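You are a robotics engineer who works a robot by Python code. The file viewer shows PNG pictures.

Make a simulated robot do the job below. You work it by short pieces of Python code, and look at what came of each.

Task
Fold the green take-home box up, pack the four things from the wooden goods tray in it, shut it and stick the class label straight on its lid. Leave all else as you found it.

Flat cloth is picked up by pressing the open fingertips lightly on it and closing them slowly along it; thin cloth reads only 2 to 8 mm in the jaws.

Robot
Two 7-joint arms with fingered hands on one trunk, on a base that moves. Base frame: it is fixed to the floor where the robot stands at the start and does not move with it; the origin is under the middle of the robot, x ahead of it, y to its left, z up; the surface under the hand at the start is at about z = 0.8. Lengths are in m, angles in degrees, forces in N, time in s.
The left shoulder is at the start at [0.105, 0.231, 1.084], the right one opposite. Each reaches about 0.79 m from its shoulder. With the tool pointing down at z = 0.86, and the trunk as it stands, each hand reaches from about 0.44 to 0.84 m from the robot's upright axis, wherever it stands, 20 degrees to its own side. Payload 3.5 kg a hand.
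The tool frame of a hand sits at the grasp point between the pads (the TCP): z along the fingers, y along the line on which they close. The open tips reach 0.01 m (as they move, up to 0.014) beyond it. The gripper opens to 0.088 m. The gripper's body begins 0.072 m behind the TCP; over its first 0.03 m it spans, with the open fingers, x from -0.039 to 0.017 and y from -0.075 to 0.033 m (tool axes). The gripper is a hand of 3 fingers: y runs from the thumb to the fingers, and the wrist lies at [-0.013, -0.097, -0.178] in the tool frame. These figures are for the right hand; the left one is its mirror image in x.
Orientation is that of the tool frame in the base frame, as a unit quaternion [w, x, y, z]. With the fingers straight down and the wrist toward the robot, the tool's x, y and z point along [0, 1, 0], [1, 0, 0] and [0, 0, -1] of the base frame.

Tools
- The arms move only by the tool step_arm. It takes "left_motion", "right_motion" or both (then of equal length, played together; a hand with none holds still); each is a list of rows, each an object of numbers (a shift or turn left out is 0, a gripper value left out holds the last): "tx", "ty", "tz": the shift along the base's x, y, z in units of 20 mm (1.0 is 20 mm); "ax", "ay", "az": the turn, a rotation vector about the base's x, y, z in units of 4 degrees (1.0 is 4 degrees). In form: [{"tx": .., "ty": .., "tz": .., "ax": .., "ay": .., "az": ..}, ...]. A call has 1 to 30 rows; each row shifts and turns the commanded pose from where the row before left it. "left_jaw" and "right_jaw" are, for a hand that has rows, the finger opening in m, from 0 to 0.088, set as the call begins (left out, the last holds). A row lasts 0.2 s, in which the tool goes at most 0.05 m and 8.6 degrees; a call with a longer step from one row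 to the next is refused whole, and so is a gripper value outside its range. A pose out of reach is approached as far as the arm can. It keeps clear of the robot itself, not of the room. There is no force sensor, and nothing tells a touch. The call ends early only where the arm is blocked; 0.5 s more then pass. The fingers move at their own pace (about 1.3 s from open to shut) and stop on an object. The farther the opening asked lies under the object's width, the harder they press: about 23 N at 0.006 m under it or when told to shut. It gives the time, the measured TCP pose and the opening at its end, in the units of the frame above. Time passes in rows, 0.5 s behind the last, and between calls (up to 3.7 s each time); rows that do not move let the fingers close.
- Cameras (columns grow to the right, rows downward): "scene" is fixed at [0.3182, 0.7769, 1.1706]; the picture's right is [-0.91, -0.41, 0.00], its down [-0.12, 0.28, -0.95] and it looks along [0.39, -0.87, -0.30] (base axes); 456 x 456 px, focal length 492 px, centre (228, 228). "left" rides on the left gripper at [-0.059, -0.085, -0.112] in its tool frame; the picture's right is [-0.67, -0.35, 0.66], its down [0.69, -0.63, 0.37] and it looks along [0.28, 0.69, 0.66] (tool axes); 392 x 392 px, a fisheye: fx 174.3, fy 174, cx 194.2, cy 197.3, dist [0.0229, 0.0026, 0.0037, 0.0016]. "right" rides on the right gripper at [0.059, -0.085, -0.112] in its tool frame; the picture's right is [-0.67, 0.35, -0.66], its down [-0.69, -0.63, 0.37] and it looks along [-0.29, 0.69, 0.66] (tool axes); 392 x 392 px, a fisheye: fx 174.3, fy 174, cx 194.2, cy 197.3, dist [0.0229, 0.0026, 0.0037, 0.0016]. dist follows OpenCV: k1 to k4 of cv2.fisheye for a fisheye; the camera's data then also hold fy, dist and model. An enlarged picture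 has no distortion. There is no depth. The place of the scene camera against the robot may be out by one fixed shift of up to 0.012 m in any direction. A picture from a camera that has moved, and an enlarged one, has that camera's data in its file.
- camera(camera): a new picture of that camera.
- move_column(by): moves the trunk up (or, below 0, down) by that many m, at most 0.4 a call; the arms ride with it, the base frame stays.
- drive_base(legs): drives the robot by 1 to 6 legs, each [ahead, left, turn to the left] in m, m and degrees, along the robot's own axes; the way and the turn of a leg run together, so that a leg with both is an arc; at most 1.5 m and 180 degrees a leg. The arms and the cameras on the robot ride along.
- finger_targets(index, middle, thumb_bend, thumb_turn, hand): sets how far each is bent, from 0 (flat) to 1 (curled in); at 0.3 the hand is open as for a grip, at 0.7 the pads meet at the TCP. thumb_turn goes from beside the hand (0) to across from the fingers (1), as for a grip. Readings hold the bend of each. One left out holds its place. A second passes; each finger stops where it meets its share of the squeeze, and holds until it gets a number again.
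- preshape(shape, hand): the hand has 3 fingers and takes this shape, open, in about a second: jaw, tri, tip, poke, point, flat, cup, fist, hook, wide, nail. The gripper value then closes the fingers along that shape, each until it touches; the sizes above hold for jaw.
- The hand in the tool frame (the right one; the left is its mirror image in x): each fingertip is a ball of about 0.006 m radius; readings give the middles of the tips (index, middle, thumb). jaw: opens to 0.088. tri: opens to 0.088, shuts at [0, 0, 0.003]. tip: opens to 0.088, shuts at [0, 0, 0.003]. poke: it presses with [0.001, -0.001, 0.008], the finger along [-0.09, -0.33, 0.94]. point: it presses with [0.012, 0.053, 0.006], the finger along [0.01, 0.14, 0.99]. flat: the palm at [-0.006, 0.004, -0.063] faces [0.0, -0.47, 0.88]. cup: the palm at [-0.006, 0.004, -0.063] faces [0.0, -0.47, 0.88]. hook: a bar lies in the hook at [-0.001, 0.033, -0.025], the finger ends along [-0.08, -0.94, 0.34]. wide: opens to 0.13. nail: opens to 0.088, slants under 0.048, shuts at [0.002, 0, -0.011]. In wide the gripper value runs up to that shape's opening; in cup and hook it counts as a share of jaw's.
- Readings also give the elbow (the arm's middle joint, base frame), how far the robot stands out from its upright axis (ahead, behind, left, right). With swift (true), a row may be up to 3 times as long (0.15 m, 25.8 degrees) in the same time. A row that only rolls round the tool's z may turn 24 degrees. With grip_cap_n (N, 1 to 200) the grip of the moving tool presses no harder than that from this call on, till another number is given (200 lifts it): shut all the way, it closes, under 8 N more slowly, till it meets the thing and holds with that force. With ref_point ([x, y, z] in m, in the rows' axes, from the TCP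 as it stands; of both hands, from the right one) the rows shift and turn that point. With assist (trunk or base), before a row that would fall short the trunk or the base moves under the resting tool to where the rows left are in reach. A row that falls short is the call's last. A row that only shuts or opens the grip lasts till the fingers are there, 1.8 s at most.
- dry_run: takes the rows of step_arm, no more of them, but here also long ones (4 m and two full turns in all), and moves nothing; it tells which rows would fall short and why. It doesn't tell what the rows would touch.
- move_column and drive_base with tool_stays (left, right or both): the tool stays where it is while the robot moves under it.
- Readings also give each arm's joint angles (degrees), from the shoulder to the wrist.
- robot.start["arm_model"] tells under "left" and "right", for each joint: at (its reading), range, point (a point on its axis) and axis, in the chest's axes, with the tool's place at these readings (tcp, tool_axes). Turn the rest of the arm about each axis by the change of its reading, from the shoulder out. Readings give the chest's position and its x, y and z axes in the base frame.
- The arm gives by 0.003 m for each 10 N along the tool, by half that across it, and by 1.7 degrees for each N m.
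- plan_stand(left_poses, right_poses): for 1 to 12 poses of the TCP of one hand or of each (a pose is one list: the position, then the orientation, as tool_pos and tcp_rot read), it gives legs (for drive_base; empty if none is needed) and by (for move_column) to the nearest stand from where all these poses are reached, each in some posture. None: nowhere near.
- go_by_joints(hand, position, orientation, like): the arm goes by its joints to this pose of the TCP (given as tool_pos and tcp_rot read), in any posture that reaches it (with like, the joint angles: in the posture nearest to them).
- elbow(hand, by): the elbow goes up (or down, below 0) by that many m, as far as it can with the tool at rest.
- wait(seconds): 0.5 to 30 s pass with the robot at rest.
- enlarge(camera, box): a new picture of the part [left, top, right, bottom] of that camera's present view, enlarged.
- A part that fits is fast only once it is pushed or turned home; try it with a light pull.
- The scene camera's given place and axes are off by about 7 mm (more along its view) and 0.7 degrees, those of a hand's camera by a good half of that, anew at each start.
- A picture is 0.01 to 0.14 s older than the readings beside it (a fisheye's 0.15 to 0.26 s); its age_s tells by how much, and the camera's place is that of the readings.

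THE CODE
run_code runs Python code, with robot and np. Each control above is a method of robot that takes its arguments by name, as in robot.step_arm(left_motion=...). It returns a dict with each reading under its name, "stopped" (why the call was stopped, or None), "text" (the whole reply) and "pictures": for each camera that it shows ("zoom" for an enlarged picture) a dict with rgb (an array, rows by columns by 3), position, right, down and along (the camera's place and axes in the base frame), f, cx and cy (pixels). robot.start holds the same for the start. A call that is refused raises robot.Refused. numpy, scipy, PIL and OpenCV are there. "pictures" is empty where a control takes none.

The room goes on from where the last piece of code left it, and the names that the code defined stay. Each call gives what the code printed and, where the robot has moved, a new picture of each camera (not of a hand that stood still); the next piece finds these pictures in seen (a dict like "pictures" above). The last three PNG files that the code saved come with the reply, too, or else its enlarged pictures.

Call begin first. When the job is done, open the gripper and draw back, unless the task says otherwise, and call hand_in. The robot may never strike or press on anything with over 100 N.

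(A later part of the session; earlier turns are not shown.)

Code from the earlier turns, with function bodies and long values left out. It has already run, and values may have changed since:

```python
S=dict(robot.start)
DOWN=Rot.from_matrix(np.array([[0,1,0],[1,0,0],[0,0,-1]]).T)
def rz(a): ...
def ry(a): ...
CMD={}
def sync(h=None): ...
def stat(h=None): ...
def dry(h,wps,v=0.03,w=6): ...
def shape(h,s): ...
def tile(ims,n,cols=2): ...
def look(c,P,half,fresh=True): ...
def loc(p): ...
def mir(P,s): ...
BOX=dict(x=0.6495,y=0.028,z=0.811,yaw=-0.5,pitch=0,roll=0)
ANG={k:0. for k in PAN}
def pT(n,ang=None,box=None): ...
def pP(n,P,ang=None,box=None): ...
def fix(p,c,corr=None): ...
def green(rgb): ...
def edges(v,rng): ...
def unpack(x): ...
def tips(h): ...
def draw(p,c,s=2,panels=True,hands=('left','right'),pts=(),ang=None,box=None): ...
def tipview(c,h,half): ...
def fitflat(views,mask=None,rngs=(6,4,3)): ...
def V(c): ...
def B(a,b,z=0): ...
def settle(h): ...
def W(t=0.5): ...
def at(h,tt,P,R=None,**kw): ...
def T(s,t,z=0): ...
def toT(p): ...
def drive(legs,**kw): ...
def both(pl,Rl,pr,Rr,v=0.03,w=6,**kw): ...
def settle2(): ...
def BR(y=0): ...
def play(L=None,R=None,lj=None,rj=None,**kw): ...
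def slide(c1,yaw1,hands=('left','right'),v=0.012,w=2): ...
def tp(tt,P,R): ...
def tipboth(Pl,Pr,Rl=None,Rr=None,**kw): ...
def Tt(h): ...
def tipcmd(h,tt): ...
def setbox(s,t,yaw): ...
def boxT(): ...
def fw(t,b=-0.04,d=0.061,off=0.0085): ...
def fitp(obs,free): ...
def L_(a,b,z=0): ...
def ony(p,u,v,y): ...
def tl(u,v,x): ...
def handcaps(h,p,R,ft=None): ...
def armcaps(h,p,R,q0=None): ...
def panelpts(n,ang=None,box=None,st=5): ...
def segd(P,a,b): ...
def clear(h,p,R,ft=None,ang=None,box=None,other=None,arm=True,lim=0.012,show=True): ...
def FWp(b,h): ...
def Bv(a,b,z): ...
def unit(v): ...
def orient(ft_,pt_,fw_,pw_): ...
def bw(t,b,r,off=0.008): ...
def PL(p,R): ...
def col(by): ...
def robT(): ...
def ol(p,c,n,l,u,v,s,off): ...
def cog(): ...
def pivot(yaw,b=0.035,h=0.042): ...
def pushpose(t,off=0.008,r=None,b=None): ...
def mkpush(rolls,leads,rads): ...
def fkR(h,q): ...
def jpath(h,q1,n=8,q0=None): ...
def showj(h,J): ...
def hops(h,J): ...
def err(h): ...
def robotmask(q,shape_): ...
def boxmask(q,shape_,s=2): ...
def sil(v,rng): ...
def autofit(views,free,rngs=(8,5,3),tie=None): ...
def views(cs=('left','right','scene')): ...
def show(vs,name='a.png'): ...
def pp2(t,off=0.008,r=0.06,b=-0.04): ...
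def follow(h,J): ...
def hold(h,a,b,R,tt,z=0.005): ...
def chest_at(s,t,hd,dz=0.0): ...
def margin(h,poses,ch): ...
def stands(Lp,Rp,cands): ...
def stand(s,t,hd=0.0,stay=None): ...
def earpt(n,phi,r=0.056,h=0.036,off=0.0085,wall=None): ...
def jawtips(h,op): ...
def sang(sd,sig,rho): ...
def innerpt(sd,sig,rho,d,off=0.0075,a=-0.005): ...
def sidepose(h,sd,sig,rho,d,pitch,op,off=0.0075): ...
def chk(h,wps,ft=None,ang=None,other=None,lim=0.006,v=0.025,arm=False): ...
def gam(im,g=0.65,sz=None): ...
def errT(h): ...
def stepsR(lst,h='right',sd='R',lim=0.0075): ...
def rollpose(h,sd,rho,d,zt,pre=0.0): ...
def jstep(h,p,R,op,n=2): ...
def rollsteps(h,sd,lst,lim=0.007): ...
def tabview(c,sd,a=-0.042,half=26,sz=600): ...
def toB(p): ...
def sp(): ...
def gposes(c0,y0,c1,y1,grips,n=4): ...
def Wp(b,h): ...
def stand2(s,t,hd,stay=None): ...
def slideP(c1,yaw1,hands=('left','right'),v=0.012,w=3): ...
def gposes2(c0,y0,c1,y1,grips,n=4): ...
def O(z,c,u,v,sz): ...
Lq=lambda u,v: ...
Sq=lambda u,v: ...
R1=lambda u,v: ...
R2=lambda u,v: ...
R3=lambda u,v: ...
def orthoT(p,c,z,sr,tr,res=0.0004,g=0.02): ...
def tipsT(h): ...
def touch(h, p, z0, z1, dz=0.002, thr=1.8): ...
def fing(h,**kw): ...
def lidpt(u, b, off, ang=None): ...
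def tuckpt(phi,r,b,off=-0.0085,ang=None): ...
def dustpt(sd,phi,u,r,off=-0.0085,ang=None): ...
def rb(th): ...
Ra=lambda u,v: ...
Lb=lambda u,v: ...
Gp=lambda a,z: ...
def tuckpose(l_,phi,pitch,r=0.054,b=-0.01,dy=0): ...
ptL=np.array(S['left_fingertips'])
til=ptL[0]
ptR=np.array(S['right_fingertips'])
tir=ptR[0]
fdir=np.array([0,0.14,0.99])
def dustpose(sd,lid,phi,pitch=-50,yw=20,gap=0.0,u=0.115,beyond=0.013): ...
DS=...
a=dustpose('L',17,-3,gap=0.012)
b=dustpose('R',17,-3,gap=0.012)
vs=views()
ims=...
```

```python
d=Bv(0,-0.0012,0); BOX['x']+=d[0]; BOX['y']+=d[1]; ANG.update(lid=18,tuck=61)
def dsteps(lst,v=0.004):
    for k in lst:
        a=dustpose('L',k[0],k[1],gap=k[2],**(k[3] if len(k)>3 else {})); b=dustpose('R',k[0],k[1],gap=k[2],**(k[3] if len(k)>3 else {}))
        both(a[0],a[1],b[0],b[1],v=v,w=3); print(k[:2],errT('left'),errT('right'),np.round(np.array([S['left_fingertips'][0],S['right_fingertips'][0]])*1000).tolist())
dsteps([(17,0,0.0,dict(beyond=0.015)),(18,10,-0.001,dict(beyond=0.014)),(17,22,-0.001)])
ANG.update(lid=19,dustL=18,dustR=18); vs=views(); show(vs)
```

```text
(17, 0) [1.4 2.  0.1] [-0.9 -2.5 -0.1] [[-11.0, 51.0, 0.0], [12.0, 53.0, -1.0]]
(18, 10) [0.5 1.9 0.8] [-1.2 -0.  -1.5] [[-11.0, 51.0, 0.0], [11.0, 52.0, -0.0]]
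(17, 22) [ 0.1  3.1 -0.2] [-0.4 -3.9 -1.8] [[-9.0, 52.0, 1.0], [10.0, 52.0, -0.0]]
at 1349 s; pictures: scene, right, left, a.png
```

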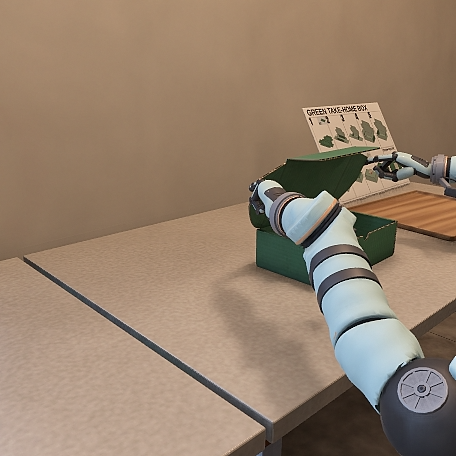

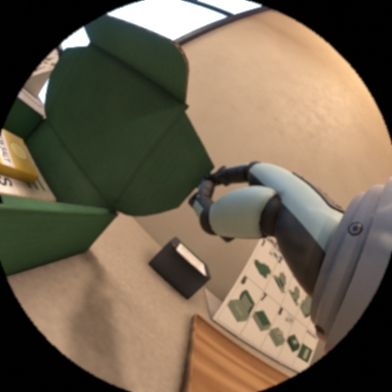

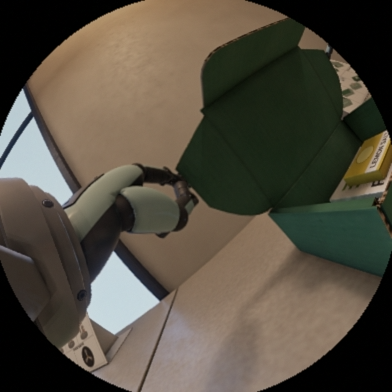

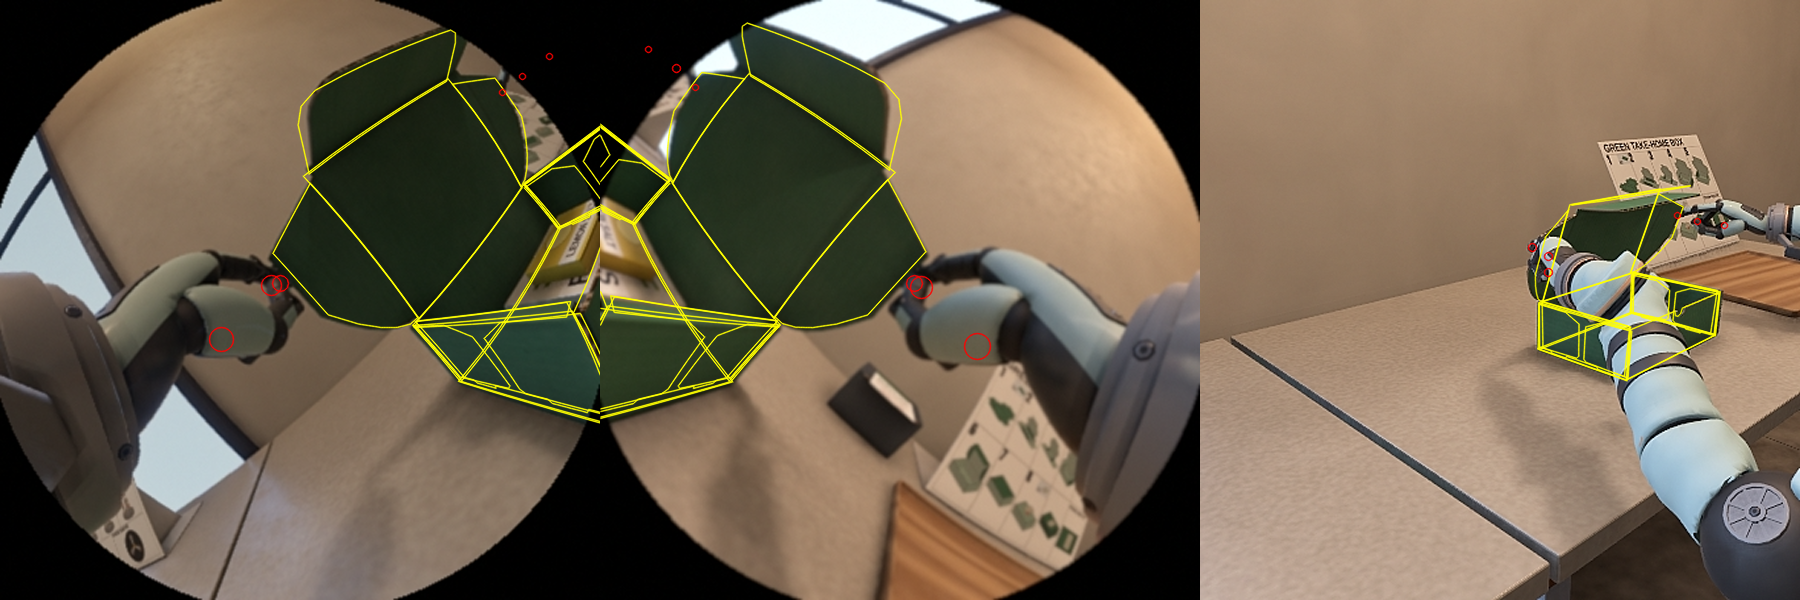

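```python
import inspect
vs=views()
show(vs)
tile([v['rgb'] for v in vs],'b.png',3)
stat()
```

```text
left pos [0.594  0.0282 0.9306] err mm [ 1.3  2.8 -0.2] rot err [-0.2  0.4  0.4] open 0.0807 point q [44.1, 47.7, -20.8, 104.0, 23.9, -34.1, 48.4]
right pos [ 0.4472 -0.3433  0.9278] err mm [-1.9 -3.4 -1.8] rot err [ 0.2  0.1 -0.4] open 0.0 point q [63.7, 70.2, -57.2, 105.1, -10.2, -33.5, 109.1]
at 1349 s; pictures: a.png, b.png
```

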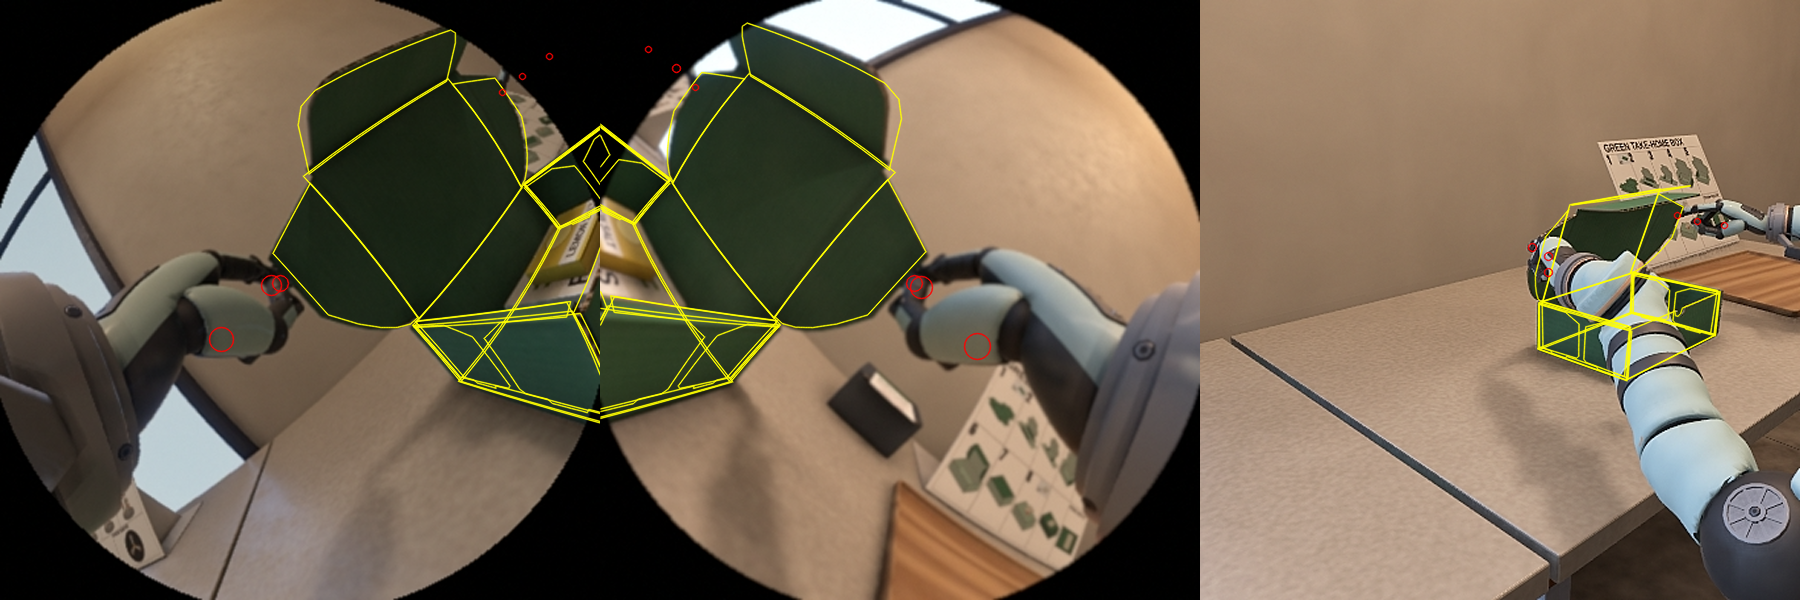

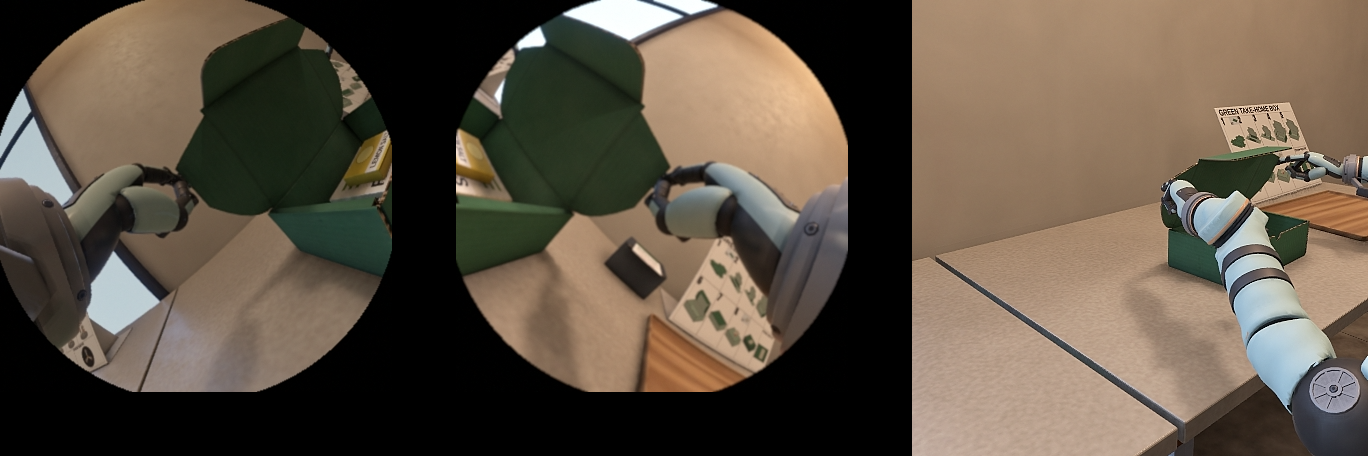

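```python
A0=dict(ANG)
ANG.update(lid=24,dustL=10,dustR=10)
autofit(vs,['lid','dustL','dustR'],(5,3))
show(vs)
print(toB(tips('left')[0]),toB(tips('right')[0]))
for sd in 'LR': print(toB(dustpt(sd,ANG['dust'+sd],0.115,0.063,0)))
```

```text
fit {'lid': 25.9, 'dustL': 3.8, 'dustR': 0.7} [0.5309 0.058 ] med 0.84 {'base': 31, 'front': 5, 'back': 23, 'lid': 22, 'tuck': 38, 'beL': 21, 'sideL': 40, 'spineL': 2, 'innerL': 4, 'dustL': 27, 'feR': 10, 'beR': 9, 'sideR': 34, 'spineR': 8, 'innerR': 8, 'dustR': 19}
[0.03925416 0.18023123 0.17123315] [ 0.03791836 -0.17910634  0.16963795]
[0.02930727 0.17447424 0.1770286 ]
[ 0.03241174 -0.17468755  0.17840155]
at 1349 s; pictures: a.png
```

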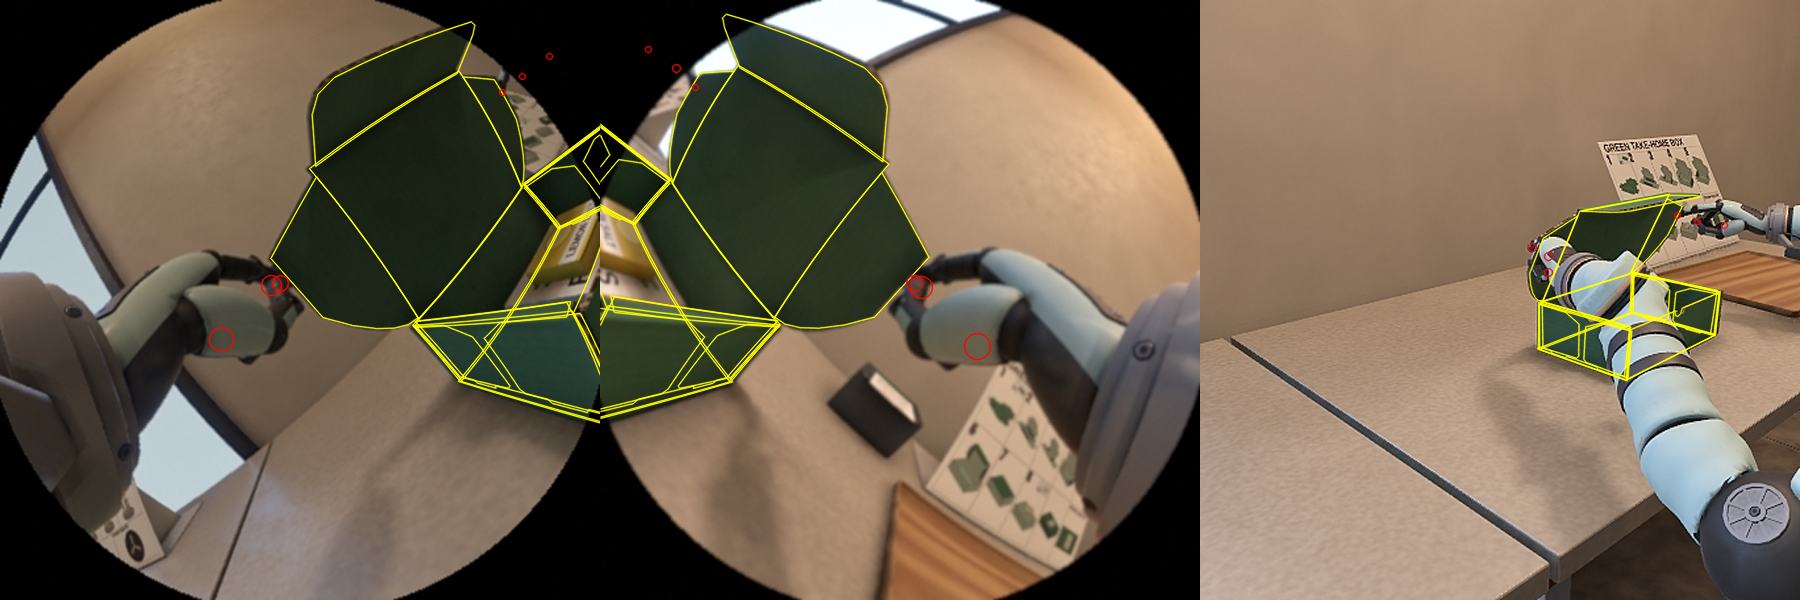

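```python
both(CMD['left'][0]+Bv(0,0.0025,0),None,CMD['right'][0]+Bv(0,-0.0025,0),None,v=0.001)
print(errT('left'),errT('right'),toB(tips('left')[0]),toB(tips('right')[0]))
vs=views()
autofit(vs,['lid','dustL','dustR'],(5,3))
show(vs)
zl=look('left',tips('left')[0],50,False); zr=look('right',tips('right')[0],50,False)
tile([draw(zl,'left',1),draw(zr,'right',1)],'b.png',2)
```

```text
[-0.2  0.1 -0.7] [-0.5 -2.  -0.7] [0.03776776 0.17664466 0.17226049] [ 0.03735627 -0.17719135  0.17028606]
fit {'lid': 26.3, 'dustL': 0.8, 'dustR': 1.5} [0.5309 0.058 ] med 0.96 {'base': 34, 'front': 6, 'back': 22, 'lid': 25, 'tuck': 40, 'beL': 22, 'sideL': 41, 'spineL': 3, 'innerL': 4, 'dustL': 22, 'feR': 10, 'beR': 10, 'sideR': 32, 'spineR': 9, 'innerR': 8, 'dustR': 16}
at 1350 s; pictures: scene, left, a.png, b.png
```

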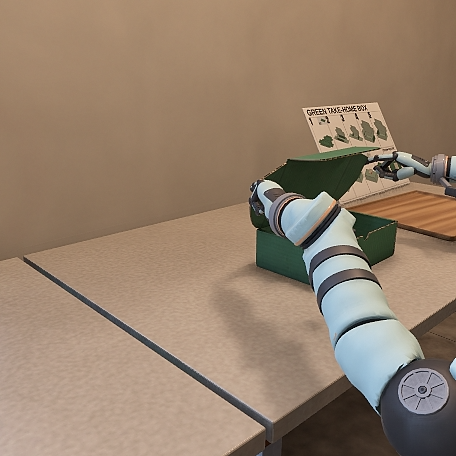

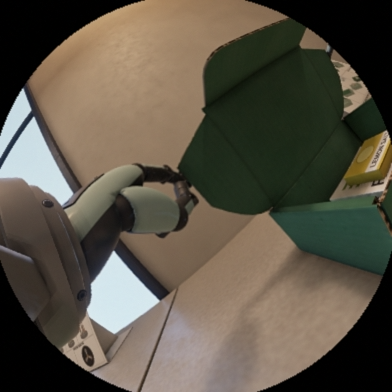

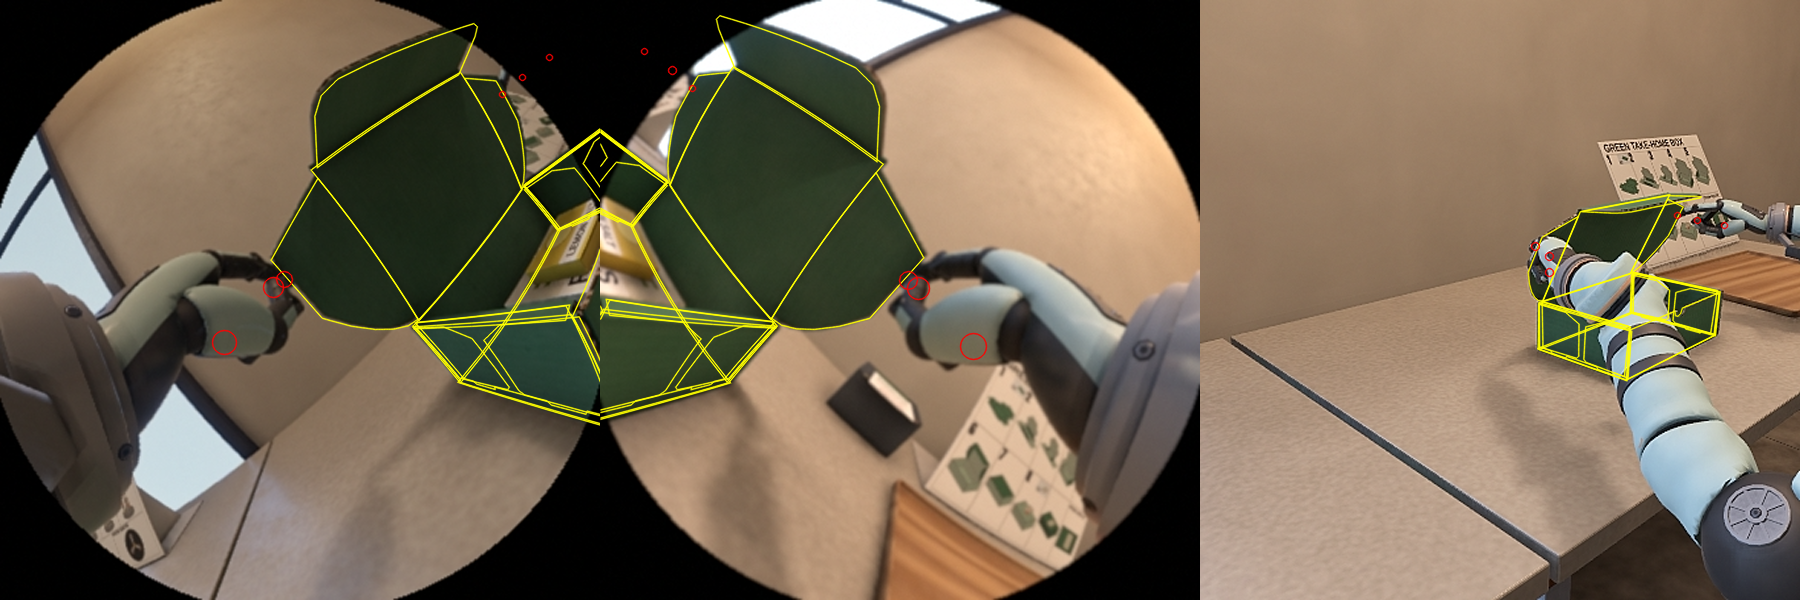

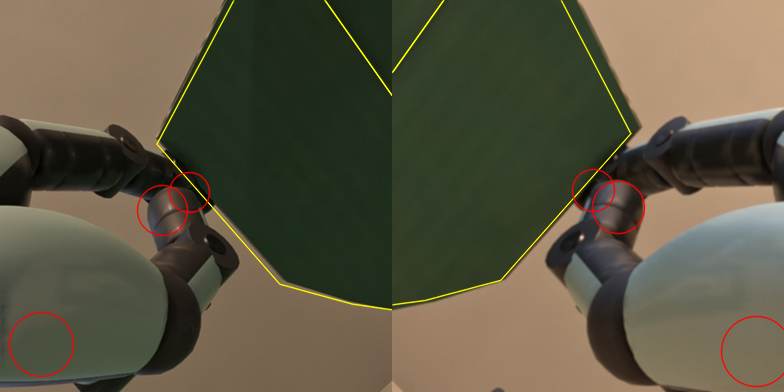

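```python
print(fdir,til,tir)
def inlid(P,lid):
    a,b,z=toB(P); th=np.radians(lid+ANG['back']-90)
    da,dz=a-0.0784,z-0.074
    return np.round(np.array([-da*np.sin(th)+dz*np.cos(th),b,da*np.cos(th)+dz*np.sin(th)])*1000,1)
print(toB(lidpt(0,0,0)),toB(lidpt(0.1,0,0)),inlid(lidpt(0.1,0,0),ANG['lid']))
for h in ('left','right'): print([inlid(t,26.3).tolist() for t in tips(h)])
for pitch,yw in [(-50,20),(-50,5),(-65,5),(-75,5),(-75,15)]:
  for lid,phi in [(18,0),(36,10),(14,45),(11,94)]:
    print(pitch,yw,lid,phi)
    for sd,h in (('L','left'),('R','right')):
        p,R=dustpose(sd,lid,phi,pitch,yw,beyond=0.016)
        clear(h,p,R,ang=dict(ANG,lid=lid,dustL=phi,dustR=phi),lim=0.008)
```

```text
[0.   0.14 0.99] [-0.0127  0.0521  0.0006] [ 0.0119  0.0527 -0.0007]
[7.96187083e-02 2.84378240e-18 7.35215063e-02] [3.84438781e-02 4.06363467e-17 1.64651267e-01] [99.1  0.   0.9]
[[106.3, 176.6, 3.4], [118.9, 220.6, -60.5], [114.9, 186.7, -29.1]]
[[104.6, -177.2, 2.2], [118.5, -221.7, -61.1], [113.0, -186.5, -29.4]]
-50 20 18 0
left ik 0.00 [49, 48, -24, 97, 25, -30, 46] [(0, 'idx2', 'dustL')]
right ik 0.00 [66, 67, -58, 98, -12, -28, 108] [(-1, 'idx2', 'dustR')]
-50 20 36 10
left ik 0.00 [40, 47, -20, 106, 21, -32, 48] [(-1, 'idx2', 'dustL')]
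right ik 0.00 [59, 70, -55, 107, -15, -34, 111] [(-3, 'idx2', 'dustR')]
-50 20 14 45
left ik 0.00 [43, 45, -21, 106, 21, -37, 49] [(0, 'idx2', 'dustL')]
right ik 0.00 [63, 69, -58, 107, -9, -37, 109] [(-2, 'idx2', 'dustR')]
-50 20 11 94
left ik 0.00 [44, 38, -22, 109, 17, -44, 51] [(-1, 'idx2', 'dustL')]
right ik 0.00 [66, 64, -60, 110, -4, -46, 106] [(-2, 'idx2', 'dustR')]
-50 5 18 0
left ik 0.00 [46, 33, -17, 102, 8, -52, 56] [(1, 'idx2', 'dustL')]
right ik 0.00 [66, 62, -57, 104, 2, -57, 107] [(0, 'idx2', 'dustR')]
-50 5 36 10
left ik 0.00 [38, 32, -16, 111, 5, -54, 57] [(0, 'idx2', 'dustL')]
right ik 0.00 [59, 64, -55, 112, 0, -63, 110] [(-1, 'idx2', 'dustR'), (7, 'idx1', 'dustR')]
-50 5 14 45
left ik 0.00 [41, 30, -17, 110, 6, -57, 57] [(0, 'idx2', 'dustL')]
right ik 0.00 [63, 61, -55, 112, 3, -65, 108] [(-1, 'idx2', 'dustR')]
-50 5 11 94
left ik 0.00 [43, 23, -20, 111, 1, -63, 59] [(-1, 'idx2', 'dustL')]
right ik 0.00 [64, 54, -55, 113, 6, -74, 106] [(-2, 'idx2', 'dustR')]
-65 5 18 0
left ik 0.00 [40, 17, -5, 95, -16, -24, 44] [(1, 'idx2', 'dustL')]
right ik 0.00 [58, 54, -51, 96, -29, -54, 120] [(0, 'idx2', 'dustR')]
-65 5 36 10
left ik 0.00 [32, 14, -5, 103, -17, -23, 42] [(1, 'idx2', 'dustL')]
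right ik 0.00 [51, 56, -50, 104, -31, -59, 121] [(-1, 'idx2', 'dustR')]
-65 5 14 45
left ik 0.00 [35, 15, -8, 103, -20, -28, 47] [(0, 'idx2', 'dustL')]
right ik 0.00 [54, 54, -51, 104, -27, -61, 118] [(-1, 'idx2', 'dustR')]
-65 5 11 94
left ik 0.00 [37, 16, -17, 104, -31, -37, 63] [(-1, 'idx2', 'dustL')]
right ik 0.00 [58, 49, -56, 106, -23, -69, 117] [(-3, 'idx2', 'dustR')]
-75 5 18 0
left ik 0.00 [40, 5, 6, 87, -11, -1, 14] [(-4, 'fore', 'table'), (1, 'idx2', 'dustL'), (7, 'cam', 'sideL'), (8, 'cam', 'spineL')]
right ik 0.00 [58, 50, -54, 88, -47, -58, 138] [(0, 'idx2', 'dustR'), (6, 'cam', 'sideR'), (7, 'cam', 'spineR')]
-75 5 36 10
left ik 0.00 [34, 23, -15, 96, -73, -25, 107] [(-4, 'fore', 'table'), (1, 'idx2', 'dustL')]
right ik 0.00 [52, 52, -54, 96, -48, -63, 137] [(-1, 'idx2', 'dustR')]
-75 5 14 45
left ik 0.00 [40, 31, -26, 96, -61, -37, 109] [(0, 'idx2', 'dustL')]
right ik 0.00 [54, 50, -53, 97, -45, -63, 133] [(-1, 'idx2', 'dustR')]
-75 5 11 94
left ik 0.00 [42, 28, -31, 97, -58, -45, 106] [(-1, 'idx2', 'dustL')]
right ik 0.00 [55, 44, -55, 98, -42, -67, 127] [(-2, 'idx2', 'dustR'), (7, 'th2', 'dustR')]
-75 15 18 0
left ik 0.00 [41, 19, -4, 85, 0, 4, 20] [(-2, 'fore', 'table'), (1, 'idx2', 'dustL')]
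right ik 0.00 [61, 55, -60, 85, -59, -51, 154] [(0, 'idx2', 'dustR')]
-75 15 36 10
left ik 0.00 [33, 17, -3, 93, -2, 3, 19] [(-9, 'fore', 'table'), (0, 'idx2', 'dustL')]
right ik 0.00 [52, 55, -54, 94, -61, -52, 149] [(-1, 'idx2', 'dustR')]
-75 15 14 45
left ik 0.00 [35, 15, -4, 93, -4, 0, 21] [(-2, 'fore', 'table'), (0, 'idx2', 'dustL')]
right ik 0.00 [56, 55, -57, 94, -55, -54, 146] [(-1, 'idx2', 'dustR')]
-75 15 11 94
left ik 0.00 [42, 32, -29, 96, -66, -31, 115] [(0, 'idx2', 'dustL')]
right ik 0.00 [56, 50, -56, 97, -51, -56, 137] [(-2, 'idx2', 'dustR')]
at 1350 s; pictures: none, as the robot has not moved
```

```python
both(CMD['left'][0]+Bv(0.004,0.012,0),None,CMD['right'][0]+Bv(0.004,-0.012,0),None,v=0.004)
a=dustpose('L',20,0,-62,7,gap=0.012,beyond=0.018); b=dustpose('R',20,0,-62,7,gap=0.012,beyond=0.018)
both(a[0],a[1],b[0],b[1],v=0.01,w=3)
print(errT('left'),errT('right'))
vs=views(); ANG.update(lid=19,dustL=0,dustR=0)
autofit(vs,['lid'],(8,5,3)); autofit(vs,['lid','dustL','dustR'],(3,))
show(vs); stat()
for h in ('left','right'): print([inlid(t,ANG['lid']).tolist() for t in tips(h)])
```

```text
[ 1.7  0.8 -0.7] [-1.4 -1.7  0.7]
fit {'lid': 23.9} [0.5309 0.058 ] med 0.94 {'base': 16, 'front': 8, 'back': 9, 'lid': 5, 'tuck': 8, 'feL': 1, 'beL': 11, 'sideL': 34, 'innerL': 2, 'dustL': 19, 'feR': 9, 'beR': 7, 'sideR': 29, 'spineR': 9, 'innerR': 8, 'dustR': 20}
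fit {'lid': 24.0, 'dustL': -4.7, 'dustR': -4.2} [0.5309 0.058 ] med 0.8 {'base': 16, 'front': 8, 'back': 9, 'lid': 6, 'tuck': 9, 'feL': 1, 'beL': 11, 'sideL': 34, 'innerL': 2, 'dustL': 22, 'feR': 9, 'beR': 7, 'sideR': 29, 'spineR': 9, 'innerR': 8, 'dustR': 21}
left pos [0.6244 0.0257 0.929 ] err mm [ 1.9  0.  -0.7] rot err [ 0.   0.3 -0. ] open 0.081 point q [39.9, 24.7, -8.1, 98.0, -6.5, -28.2, 46.0]
right pos [ 0.4692 -0.3617  0.9292] err mm [-1.9 -1.   0.7] rot err [ 0.  -0.1 -0.1] open 0.0 point q [55.9, 57.6, -48.6, 99.3, -25.2, -49.3, 116.5]
[[101.6, 193.6, 24.1], [99.1, 222.0, -49.1], [102.2, 195.9, -10.9]]
[[102.3, -193.6, 21.7], [100.7, -222.1, -51.8], [102.7, -195.0, -12.7]]
at 1353 s; pictures: scene, right, left, a.png
```

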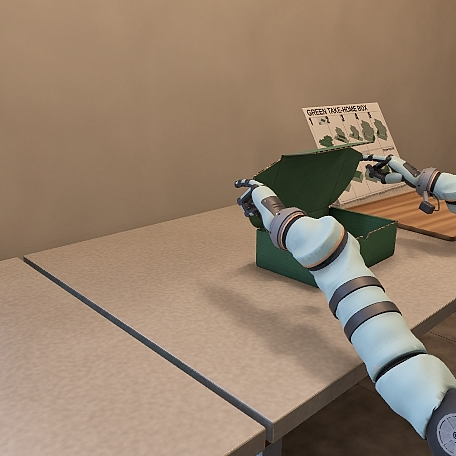

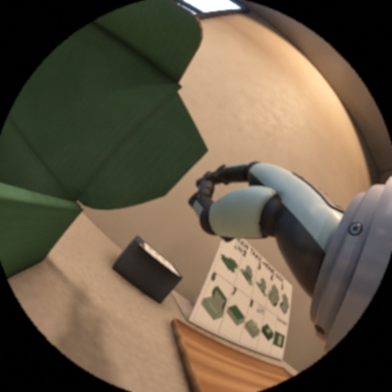

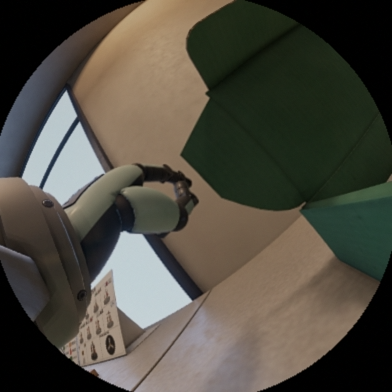

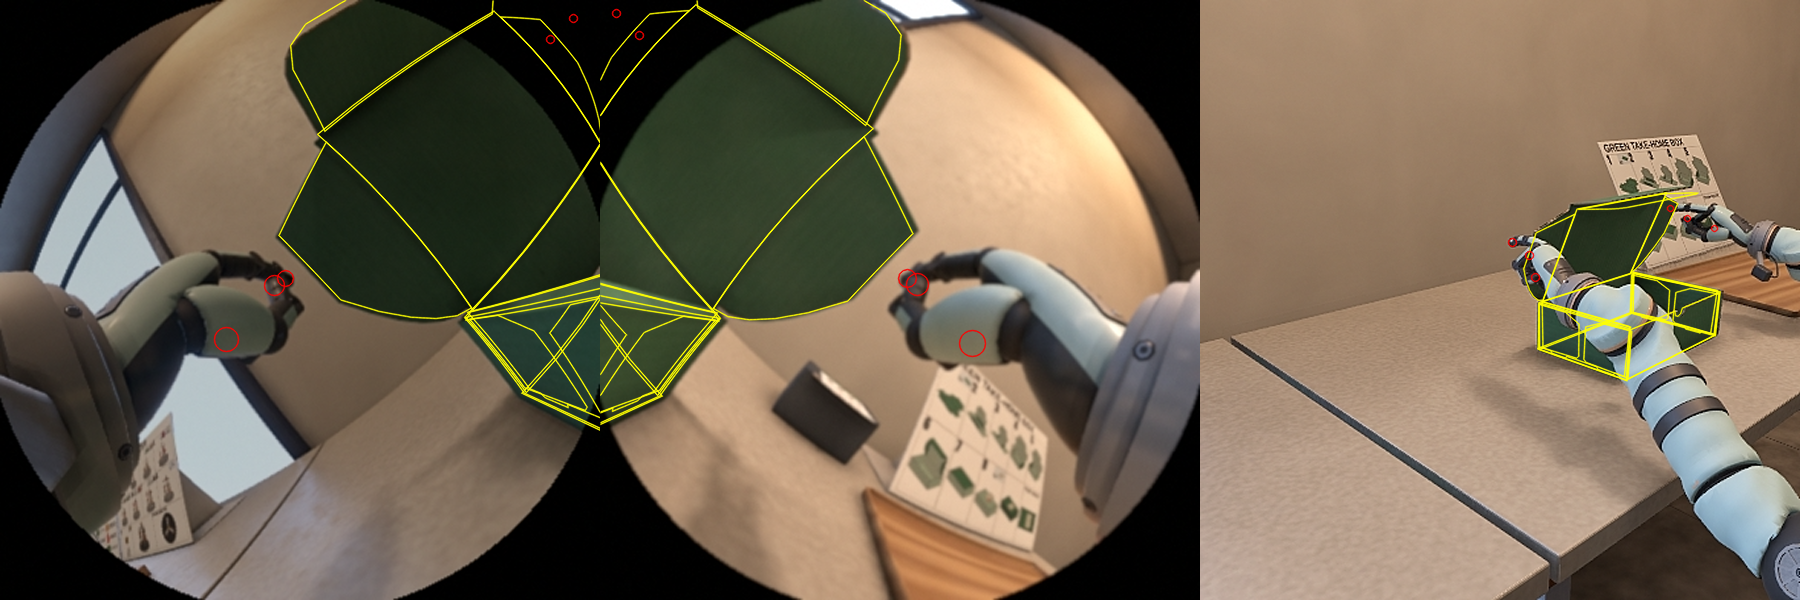

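```python
ANG.update(lid=22.5,dustL=0,dustR=0)
K=dict(pitch=-62,yw=7,beyond=0.016)
def ds(lst,v=0.004,K=K):
    for k in lst:
        kk=dict(K,**(k[3] if len(k)>3 else {}))
        a=dustpose('L',k[0],k[1],gap=k[2],**kk); b=dustpose('R',k[0],k[1],gap=k[2],**kk)
        both(a[0],a[1],b[0],b[1],v=v,w=3)
        print(k[:3],errT('left'),errT('right'),np.round(np.array([S['left_fingertips'][0],S['right_fingertips'][0]])*1000,1).tolist(),[inlid(tips(h)[0],k[0]).tolist() for h in ('left','right')])
ds([(22.5,0,0.006),(22.5,0,0.002),(22.5,0,0.0),(22.5,0,-0.0012)])
vs=views(); show(vs)
zl=look('left',tips('left')[0],50,False); zr=look('right',tips('right')[0],50,False)
tile([draw(zl,'left',1),draw(zr,'right',1)],'b.png',2)
```

```text
(22.5, 0, 0.006) [ 0.3 -0.8  0. ] [ 0.4 -1.6 -1.3] [[-12.2, 53.0, 0.0], [12.2, 52.6, 0.5]] [[104.7, 186.3, 13.8], [101.6, -187.8, 13.7]]
(22.5, 0, 0.002) [0.6 0.3 0.6] [-0.  -1.7 -0.9] [[-12.2, 53.0, 0.0], [12.2, 52.6, 0.5]] [[105.1, 183.4, 14.4], [102.1, -183.9, 13.4]]
(22.5, 0, 0.0) [ 0.7  2.  -1.1] [-0.2 -2.4 -0.7] [[-12.2, 53.0, 0.0], [12.2, 52.6, 0.5]] [[103.5, 183.0, 13.9], [102.4, -182.5, 13.2]]
(22.5, 0, -0.0012) [0.8 2.  0.1] [-0.6 -1.1  0.7] [[-12.2, 53.0, 0.0], [12.2, 52.6, 0.5]] [[104.6, 181.7, 14.4], [103.7, -180.1, 13.5]]
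at 1356 s; pictures: scene, right, left, a.png, b.png
```

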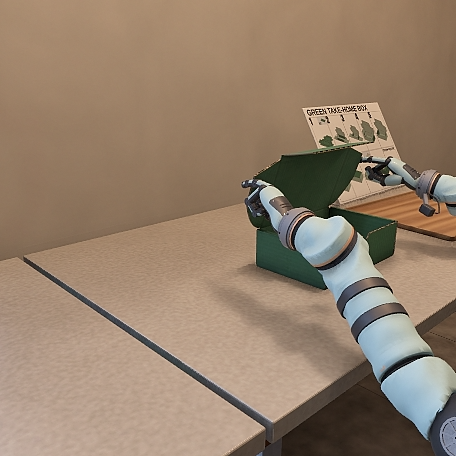

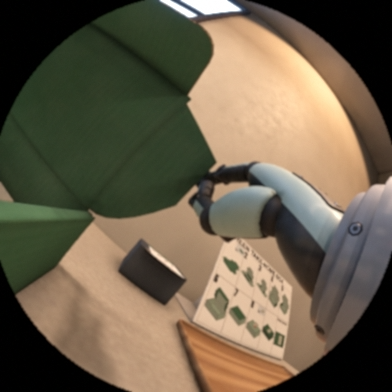

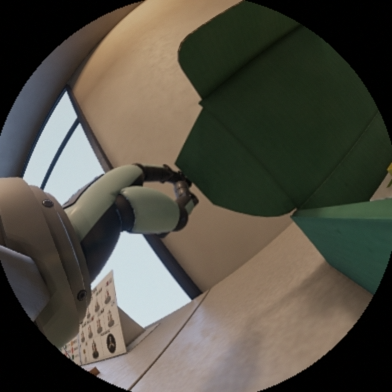

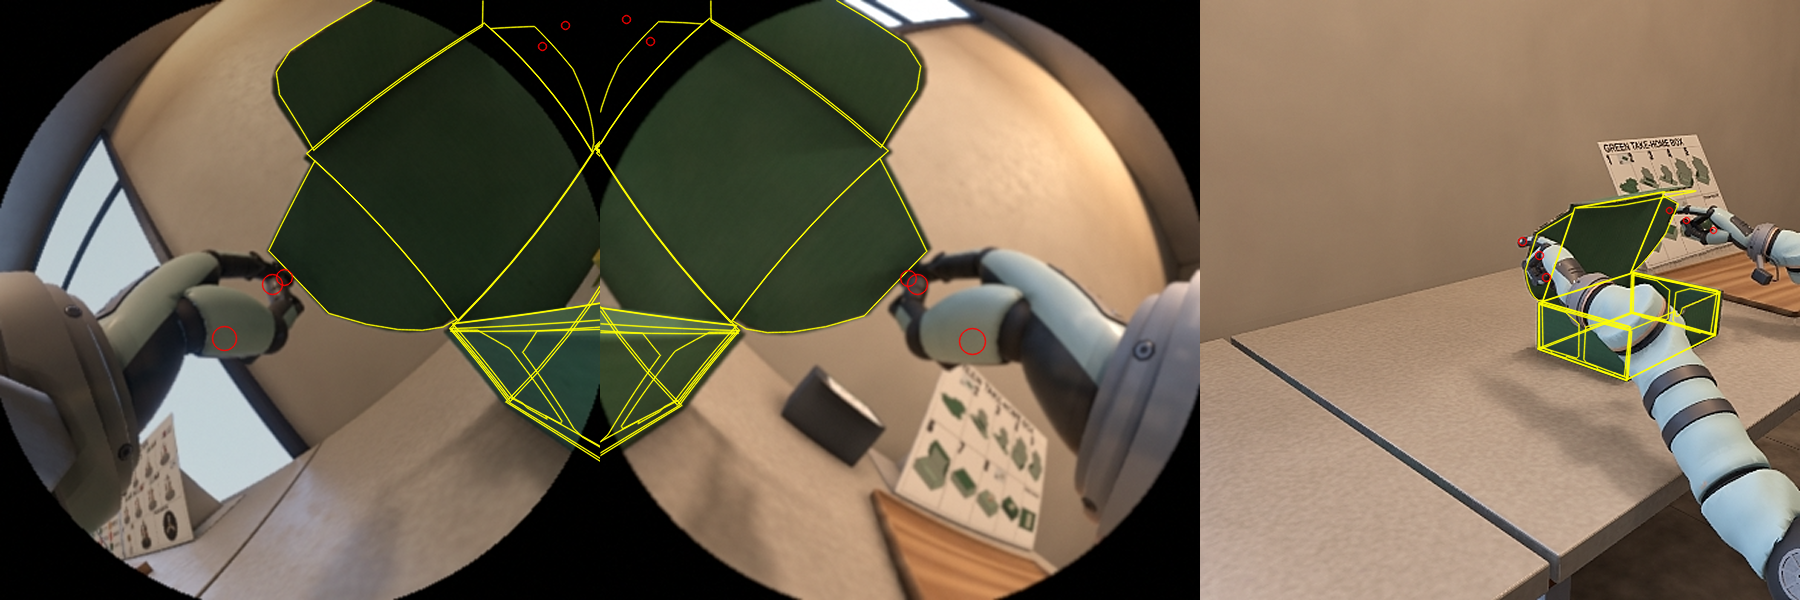

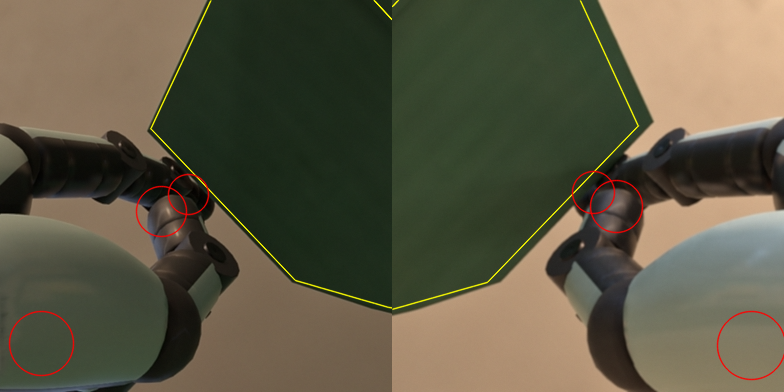

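```python
ds([(22.5,0,-0.002),(26,3,-0.002),(30,6,-0.002),(33,9,-0.002)])
ANG.update(lid=33,dustL=5,dustR=5)
vs=views(); autofit(vs,['lid','dustL','dustR'],(8,5,3)); show(vs)
zl=look('left',tips('left')[0],50,False); zr=look('right',tips('right')[0],50,False)
zs=look('scene',B(0.03,0,0.13),90,False)
tile([draw(zl,'left',1),draw(zr,'right',1),draw(zs,'scene',1)],'b.png',3)
```

```text
(22.5, 0, -0.002) [-0.7  1.9 -0.3] [-0.2 -1.7  1. ] [[-12.2, 53.0, 0.0], [12.2, 52.6, 0.5]] [[104.7, 180.9, 12.8], [104.0, -179.8, 13.8]]
(26, 3, -0.002) [0.3 0.9 0.1] [-0.3 -3.1 -0.4] [[-12.5, 52.1, 0.0], [9.9, 53.3, -0.7]] [[103.2, 179.5, 9.2], [103.0, -183.4, 9.3]]
(30, 6, -0.002) [-0.6  2.  -0.9] [-0.2 -3.8 -0.5] [[-10.5, 53.1, -0.2], [12.0, 51.2, -0.1]] [[102.4, 182.4, 4.8], [100.5, -182.0, 3.5]]
(33, 9, -0.002) [-0.1  0.7 -1.8] [-1.7 -2.5  1.1] [[-10.5, 53.1, -0.2], [12.0, 51.2, -0.1]] [[100.7, 180.6, 0.8], [102.0, -180.1, -0.9]]
fit {'lid': 24.0, 'dustL': -1.7, 'dustR': -6.2} [0.5309 0.058 ] med 1.0 {'base': 35, 'front': 3, 'back': 17, 'lid': 9, 'tuck': 27, 'feL': 6, 'beL': 20, 'sideL': 43, 'innerL': 4, 'dustL': 30, 'feR': 7, 'beR': 13, 'sideR': 34, 'spineR': 15, 'innerR': 14, 'dustR': 23}
at 1360 s; pictures: scene, right, left, a.png, b.png
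```

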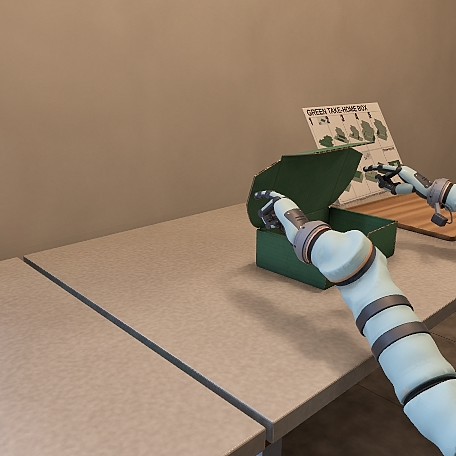

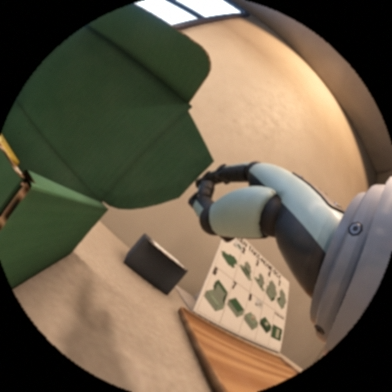

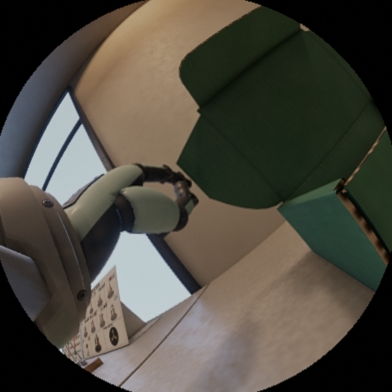

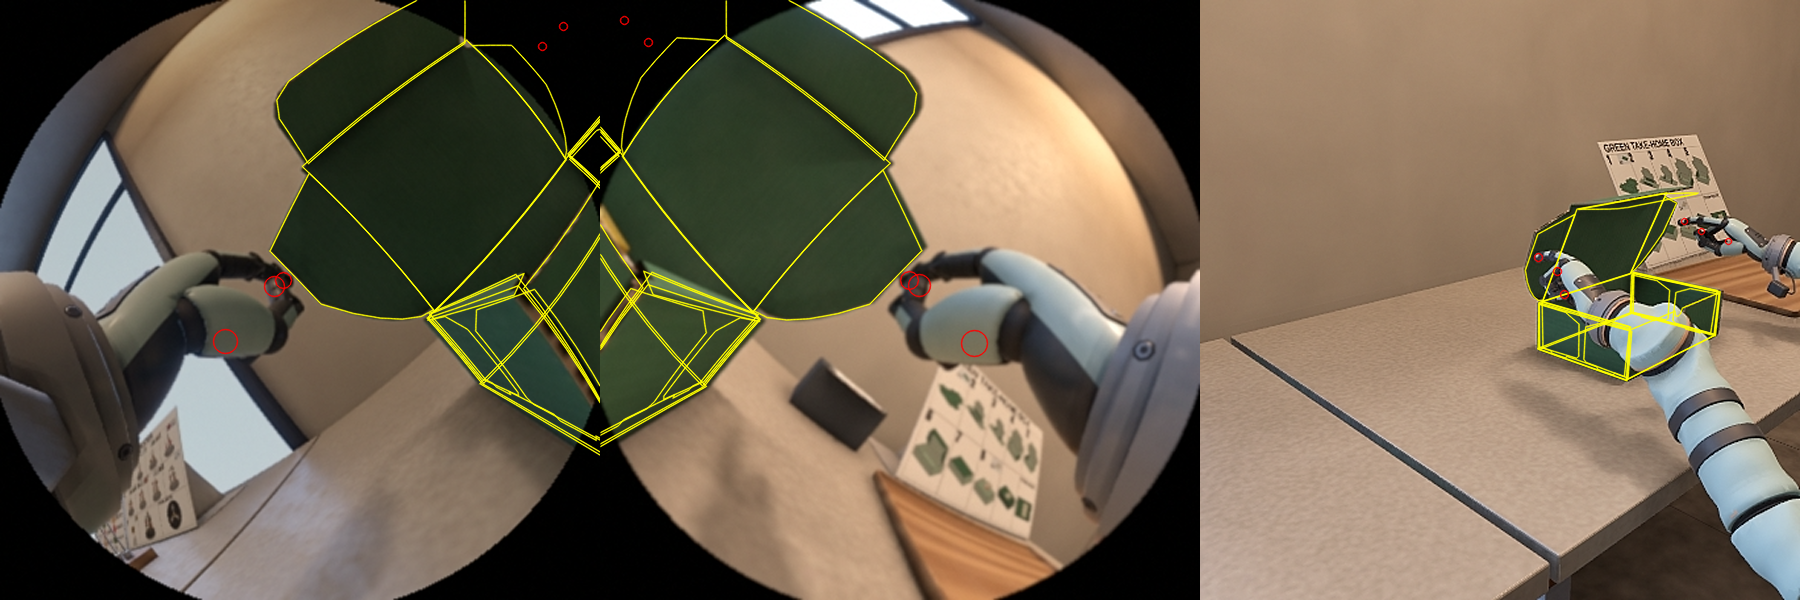

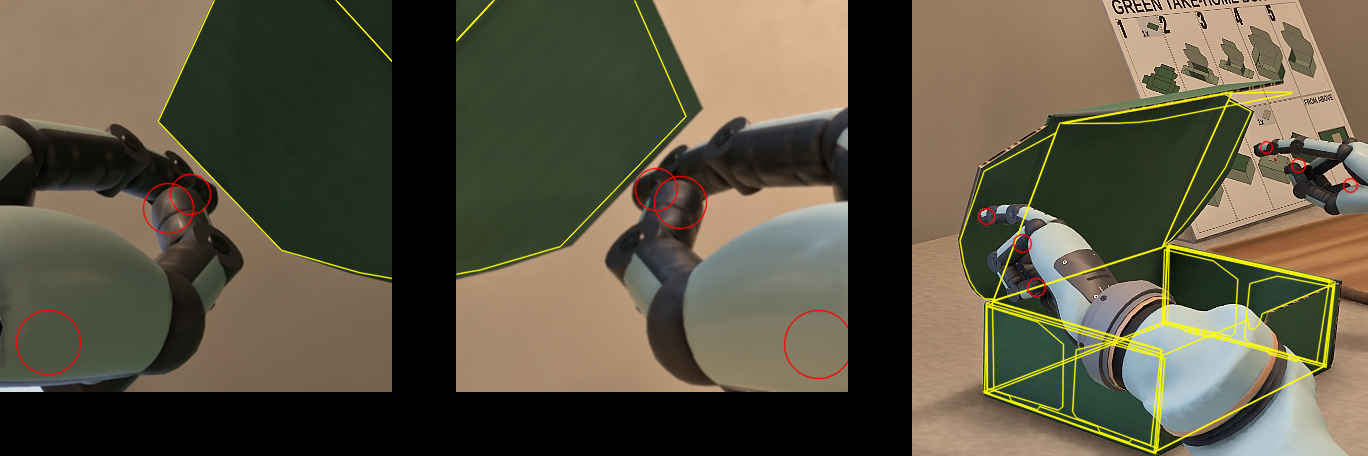

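```python
ANG.update(lid=21.5,dustL=0,dustR=0)
K=dict(pitch=-62,yw=20,beyond=0.020)
both(CMD['left'][0]+Bv(0,0.016,0),None,CMD['right'][0]+Bv(0,-0.016,0),None,v=0.006)
ds([(21.5,0,0.012)],v=0.008,K=K)
ds([(21.5,0,0.002),(21.5,0,-0.002),(25,2,-0.003),(29,4,-0.003),(33,7,-0.003)],K=K)
ANG.update(lid=33,dustL=5,dustR=5)
def chk3(free=('lid','dustL','dustR'),rng=(8,5,3)):
    global vs
    vs=views(); autofit(vs,list(free),rng); show(vs)
    zl=look('left',tips('left')[0],50,False); zr=look('right',tips('right')[0],50,False)
    zs=look('scene',B(0.03,0,0.13),90,False)
    tile([draw(zl,'left',1),draw(zr,'right',1),draw(zs,'scene',1)],'b.png',3)
chk3()
```

```text
(21.5, 0, 0.012) [-0.3  2.1  0. ] [-0.7 -0.6  1.2] [[-10.5, 53.1, -0.2], [12.0, 51.2, -0.1]] [[103.0, 193.1, 16.1], [101.8, -189.3, 14.5]]
(21.5, 0, 0.002) [ 0.2  1.3 -0.8] [-1.6 -1.1 -0.7] [[-10.5, 53.1, -0.2], [12.0, 51.2, -0.1]] [[102.1, 182.4, 16.3], [100.2, -179.7, 13.1]]
(21.5, 0, -0.002) [0.9 1.4 0.4] [-1.4 -1.9 -0.9] [[-10.5, 53.1, -0.2], [12.0, 51.2, -0.1]] [[103.0, 178.3, 17.4], [100.1, -176.7, 13.2]]
(25, 2, -0.003) [ 0.3  0.8 -0.1] [-0.3 -2.2 -1.7] [[-10.5, 53.1, -0.2], [11.1, 51.4, -0.3]] [[101.6, 176.7, 13.7], [98.1, -176.8, 11.1]]
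(29, 4, -0.003) [ 0.7  2.5 -0.1] [ 0.4 -2.4 -0. ] [[-10.5, 53.1, -0.2], [11.2, 52.9, -0.3]] [[100.3, 178.5, 10.9], [99.3, -176.8, 10.1]]
(33, 7, -0.003) [0.8 2.8 0.1] [-0.1 -2.8 -2.1] [[-11.8, 53.0, 0.3], [11.1, 52.1, 0.3]] [[99.0, 177.1, 6.5], [95.6, -176.8, 4.0]]
fit {'lid': 33.7, 'dustL': 7.8, 'dustR': 1.9} [0.5309 0.058 ] med 0.8 {'base': 30, 'front': 13, 'back': 20, 'lid': 28, 'tuck': 44, 'beL': 17, 'sideL': 33, 'innerL': 1, 'dustL': 21, 'feR': 10, 'beR': 14, 'sideR': 43, 'spineR': 16, 'innerR': 15, 'dustR': 17}
at 1368 s; pictures: scene, right, left, a.png, b.png
```

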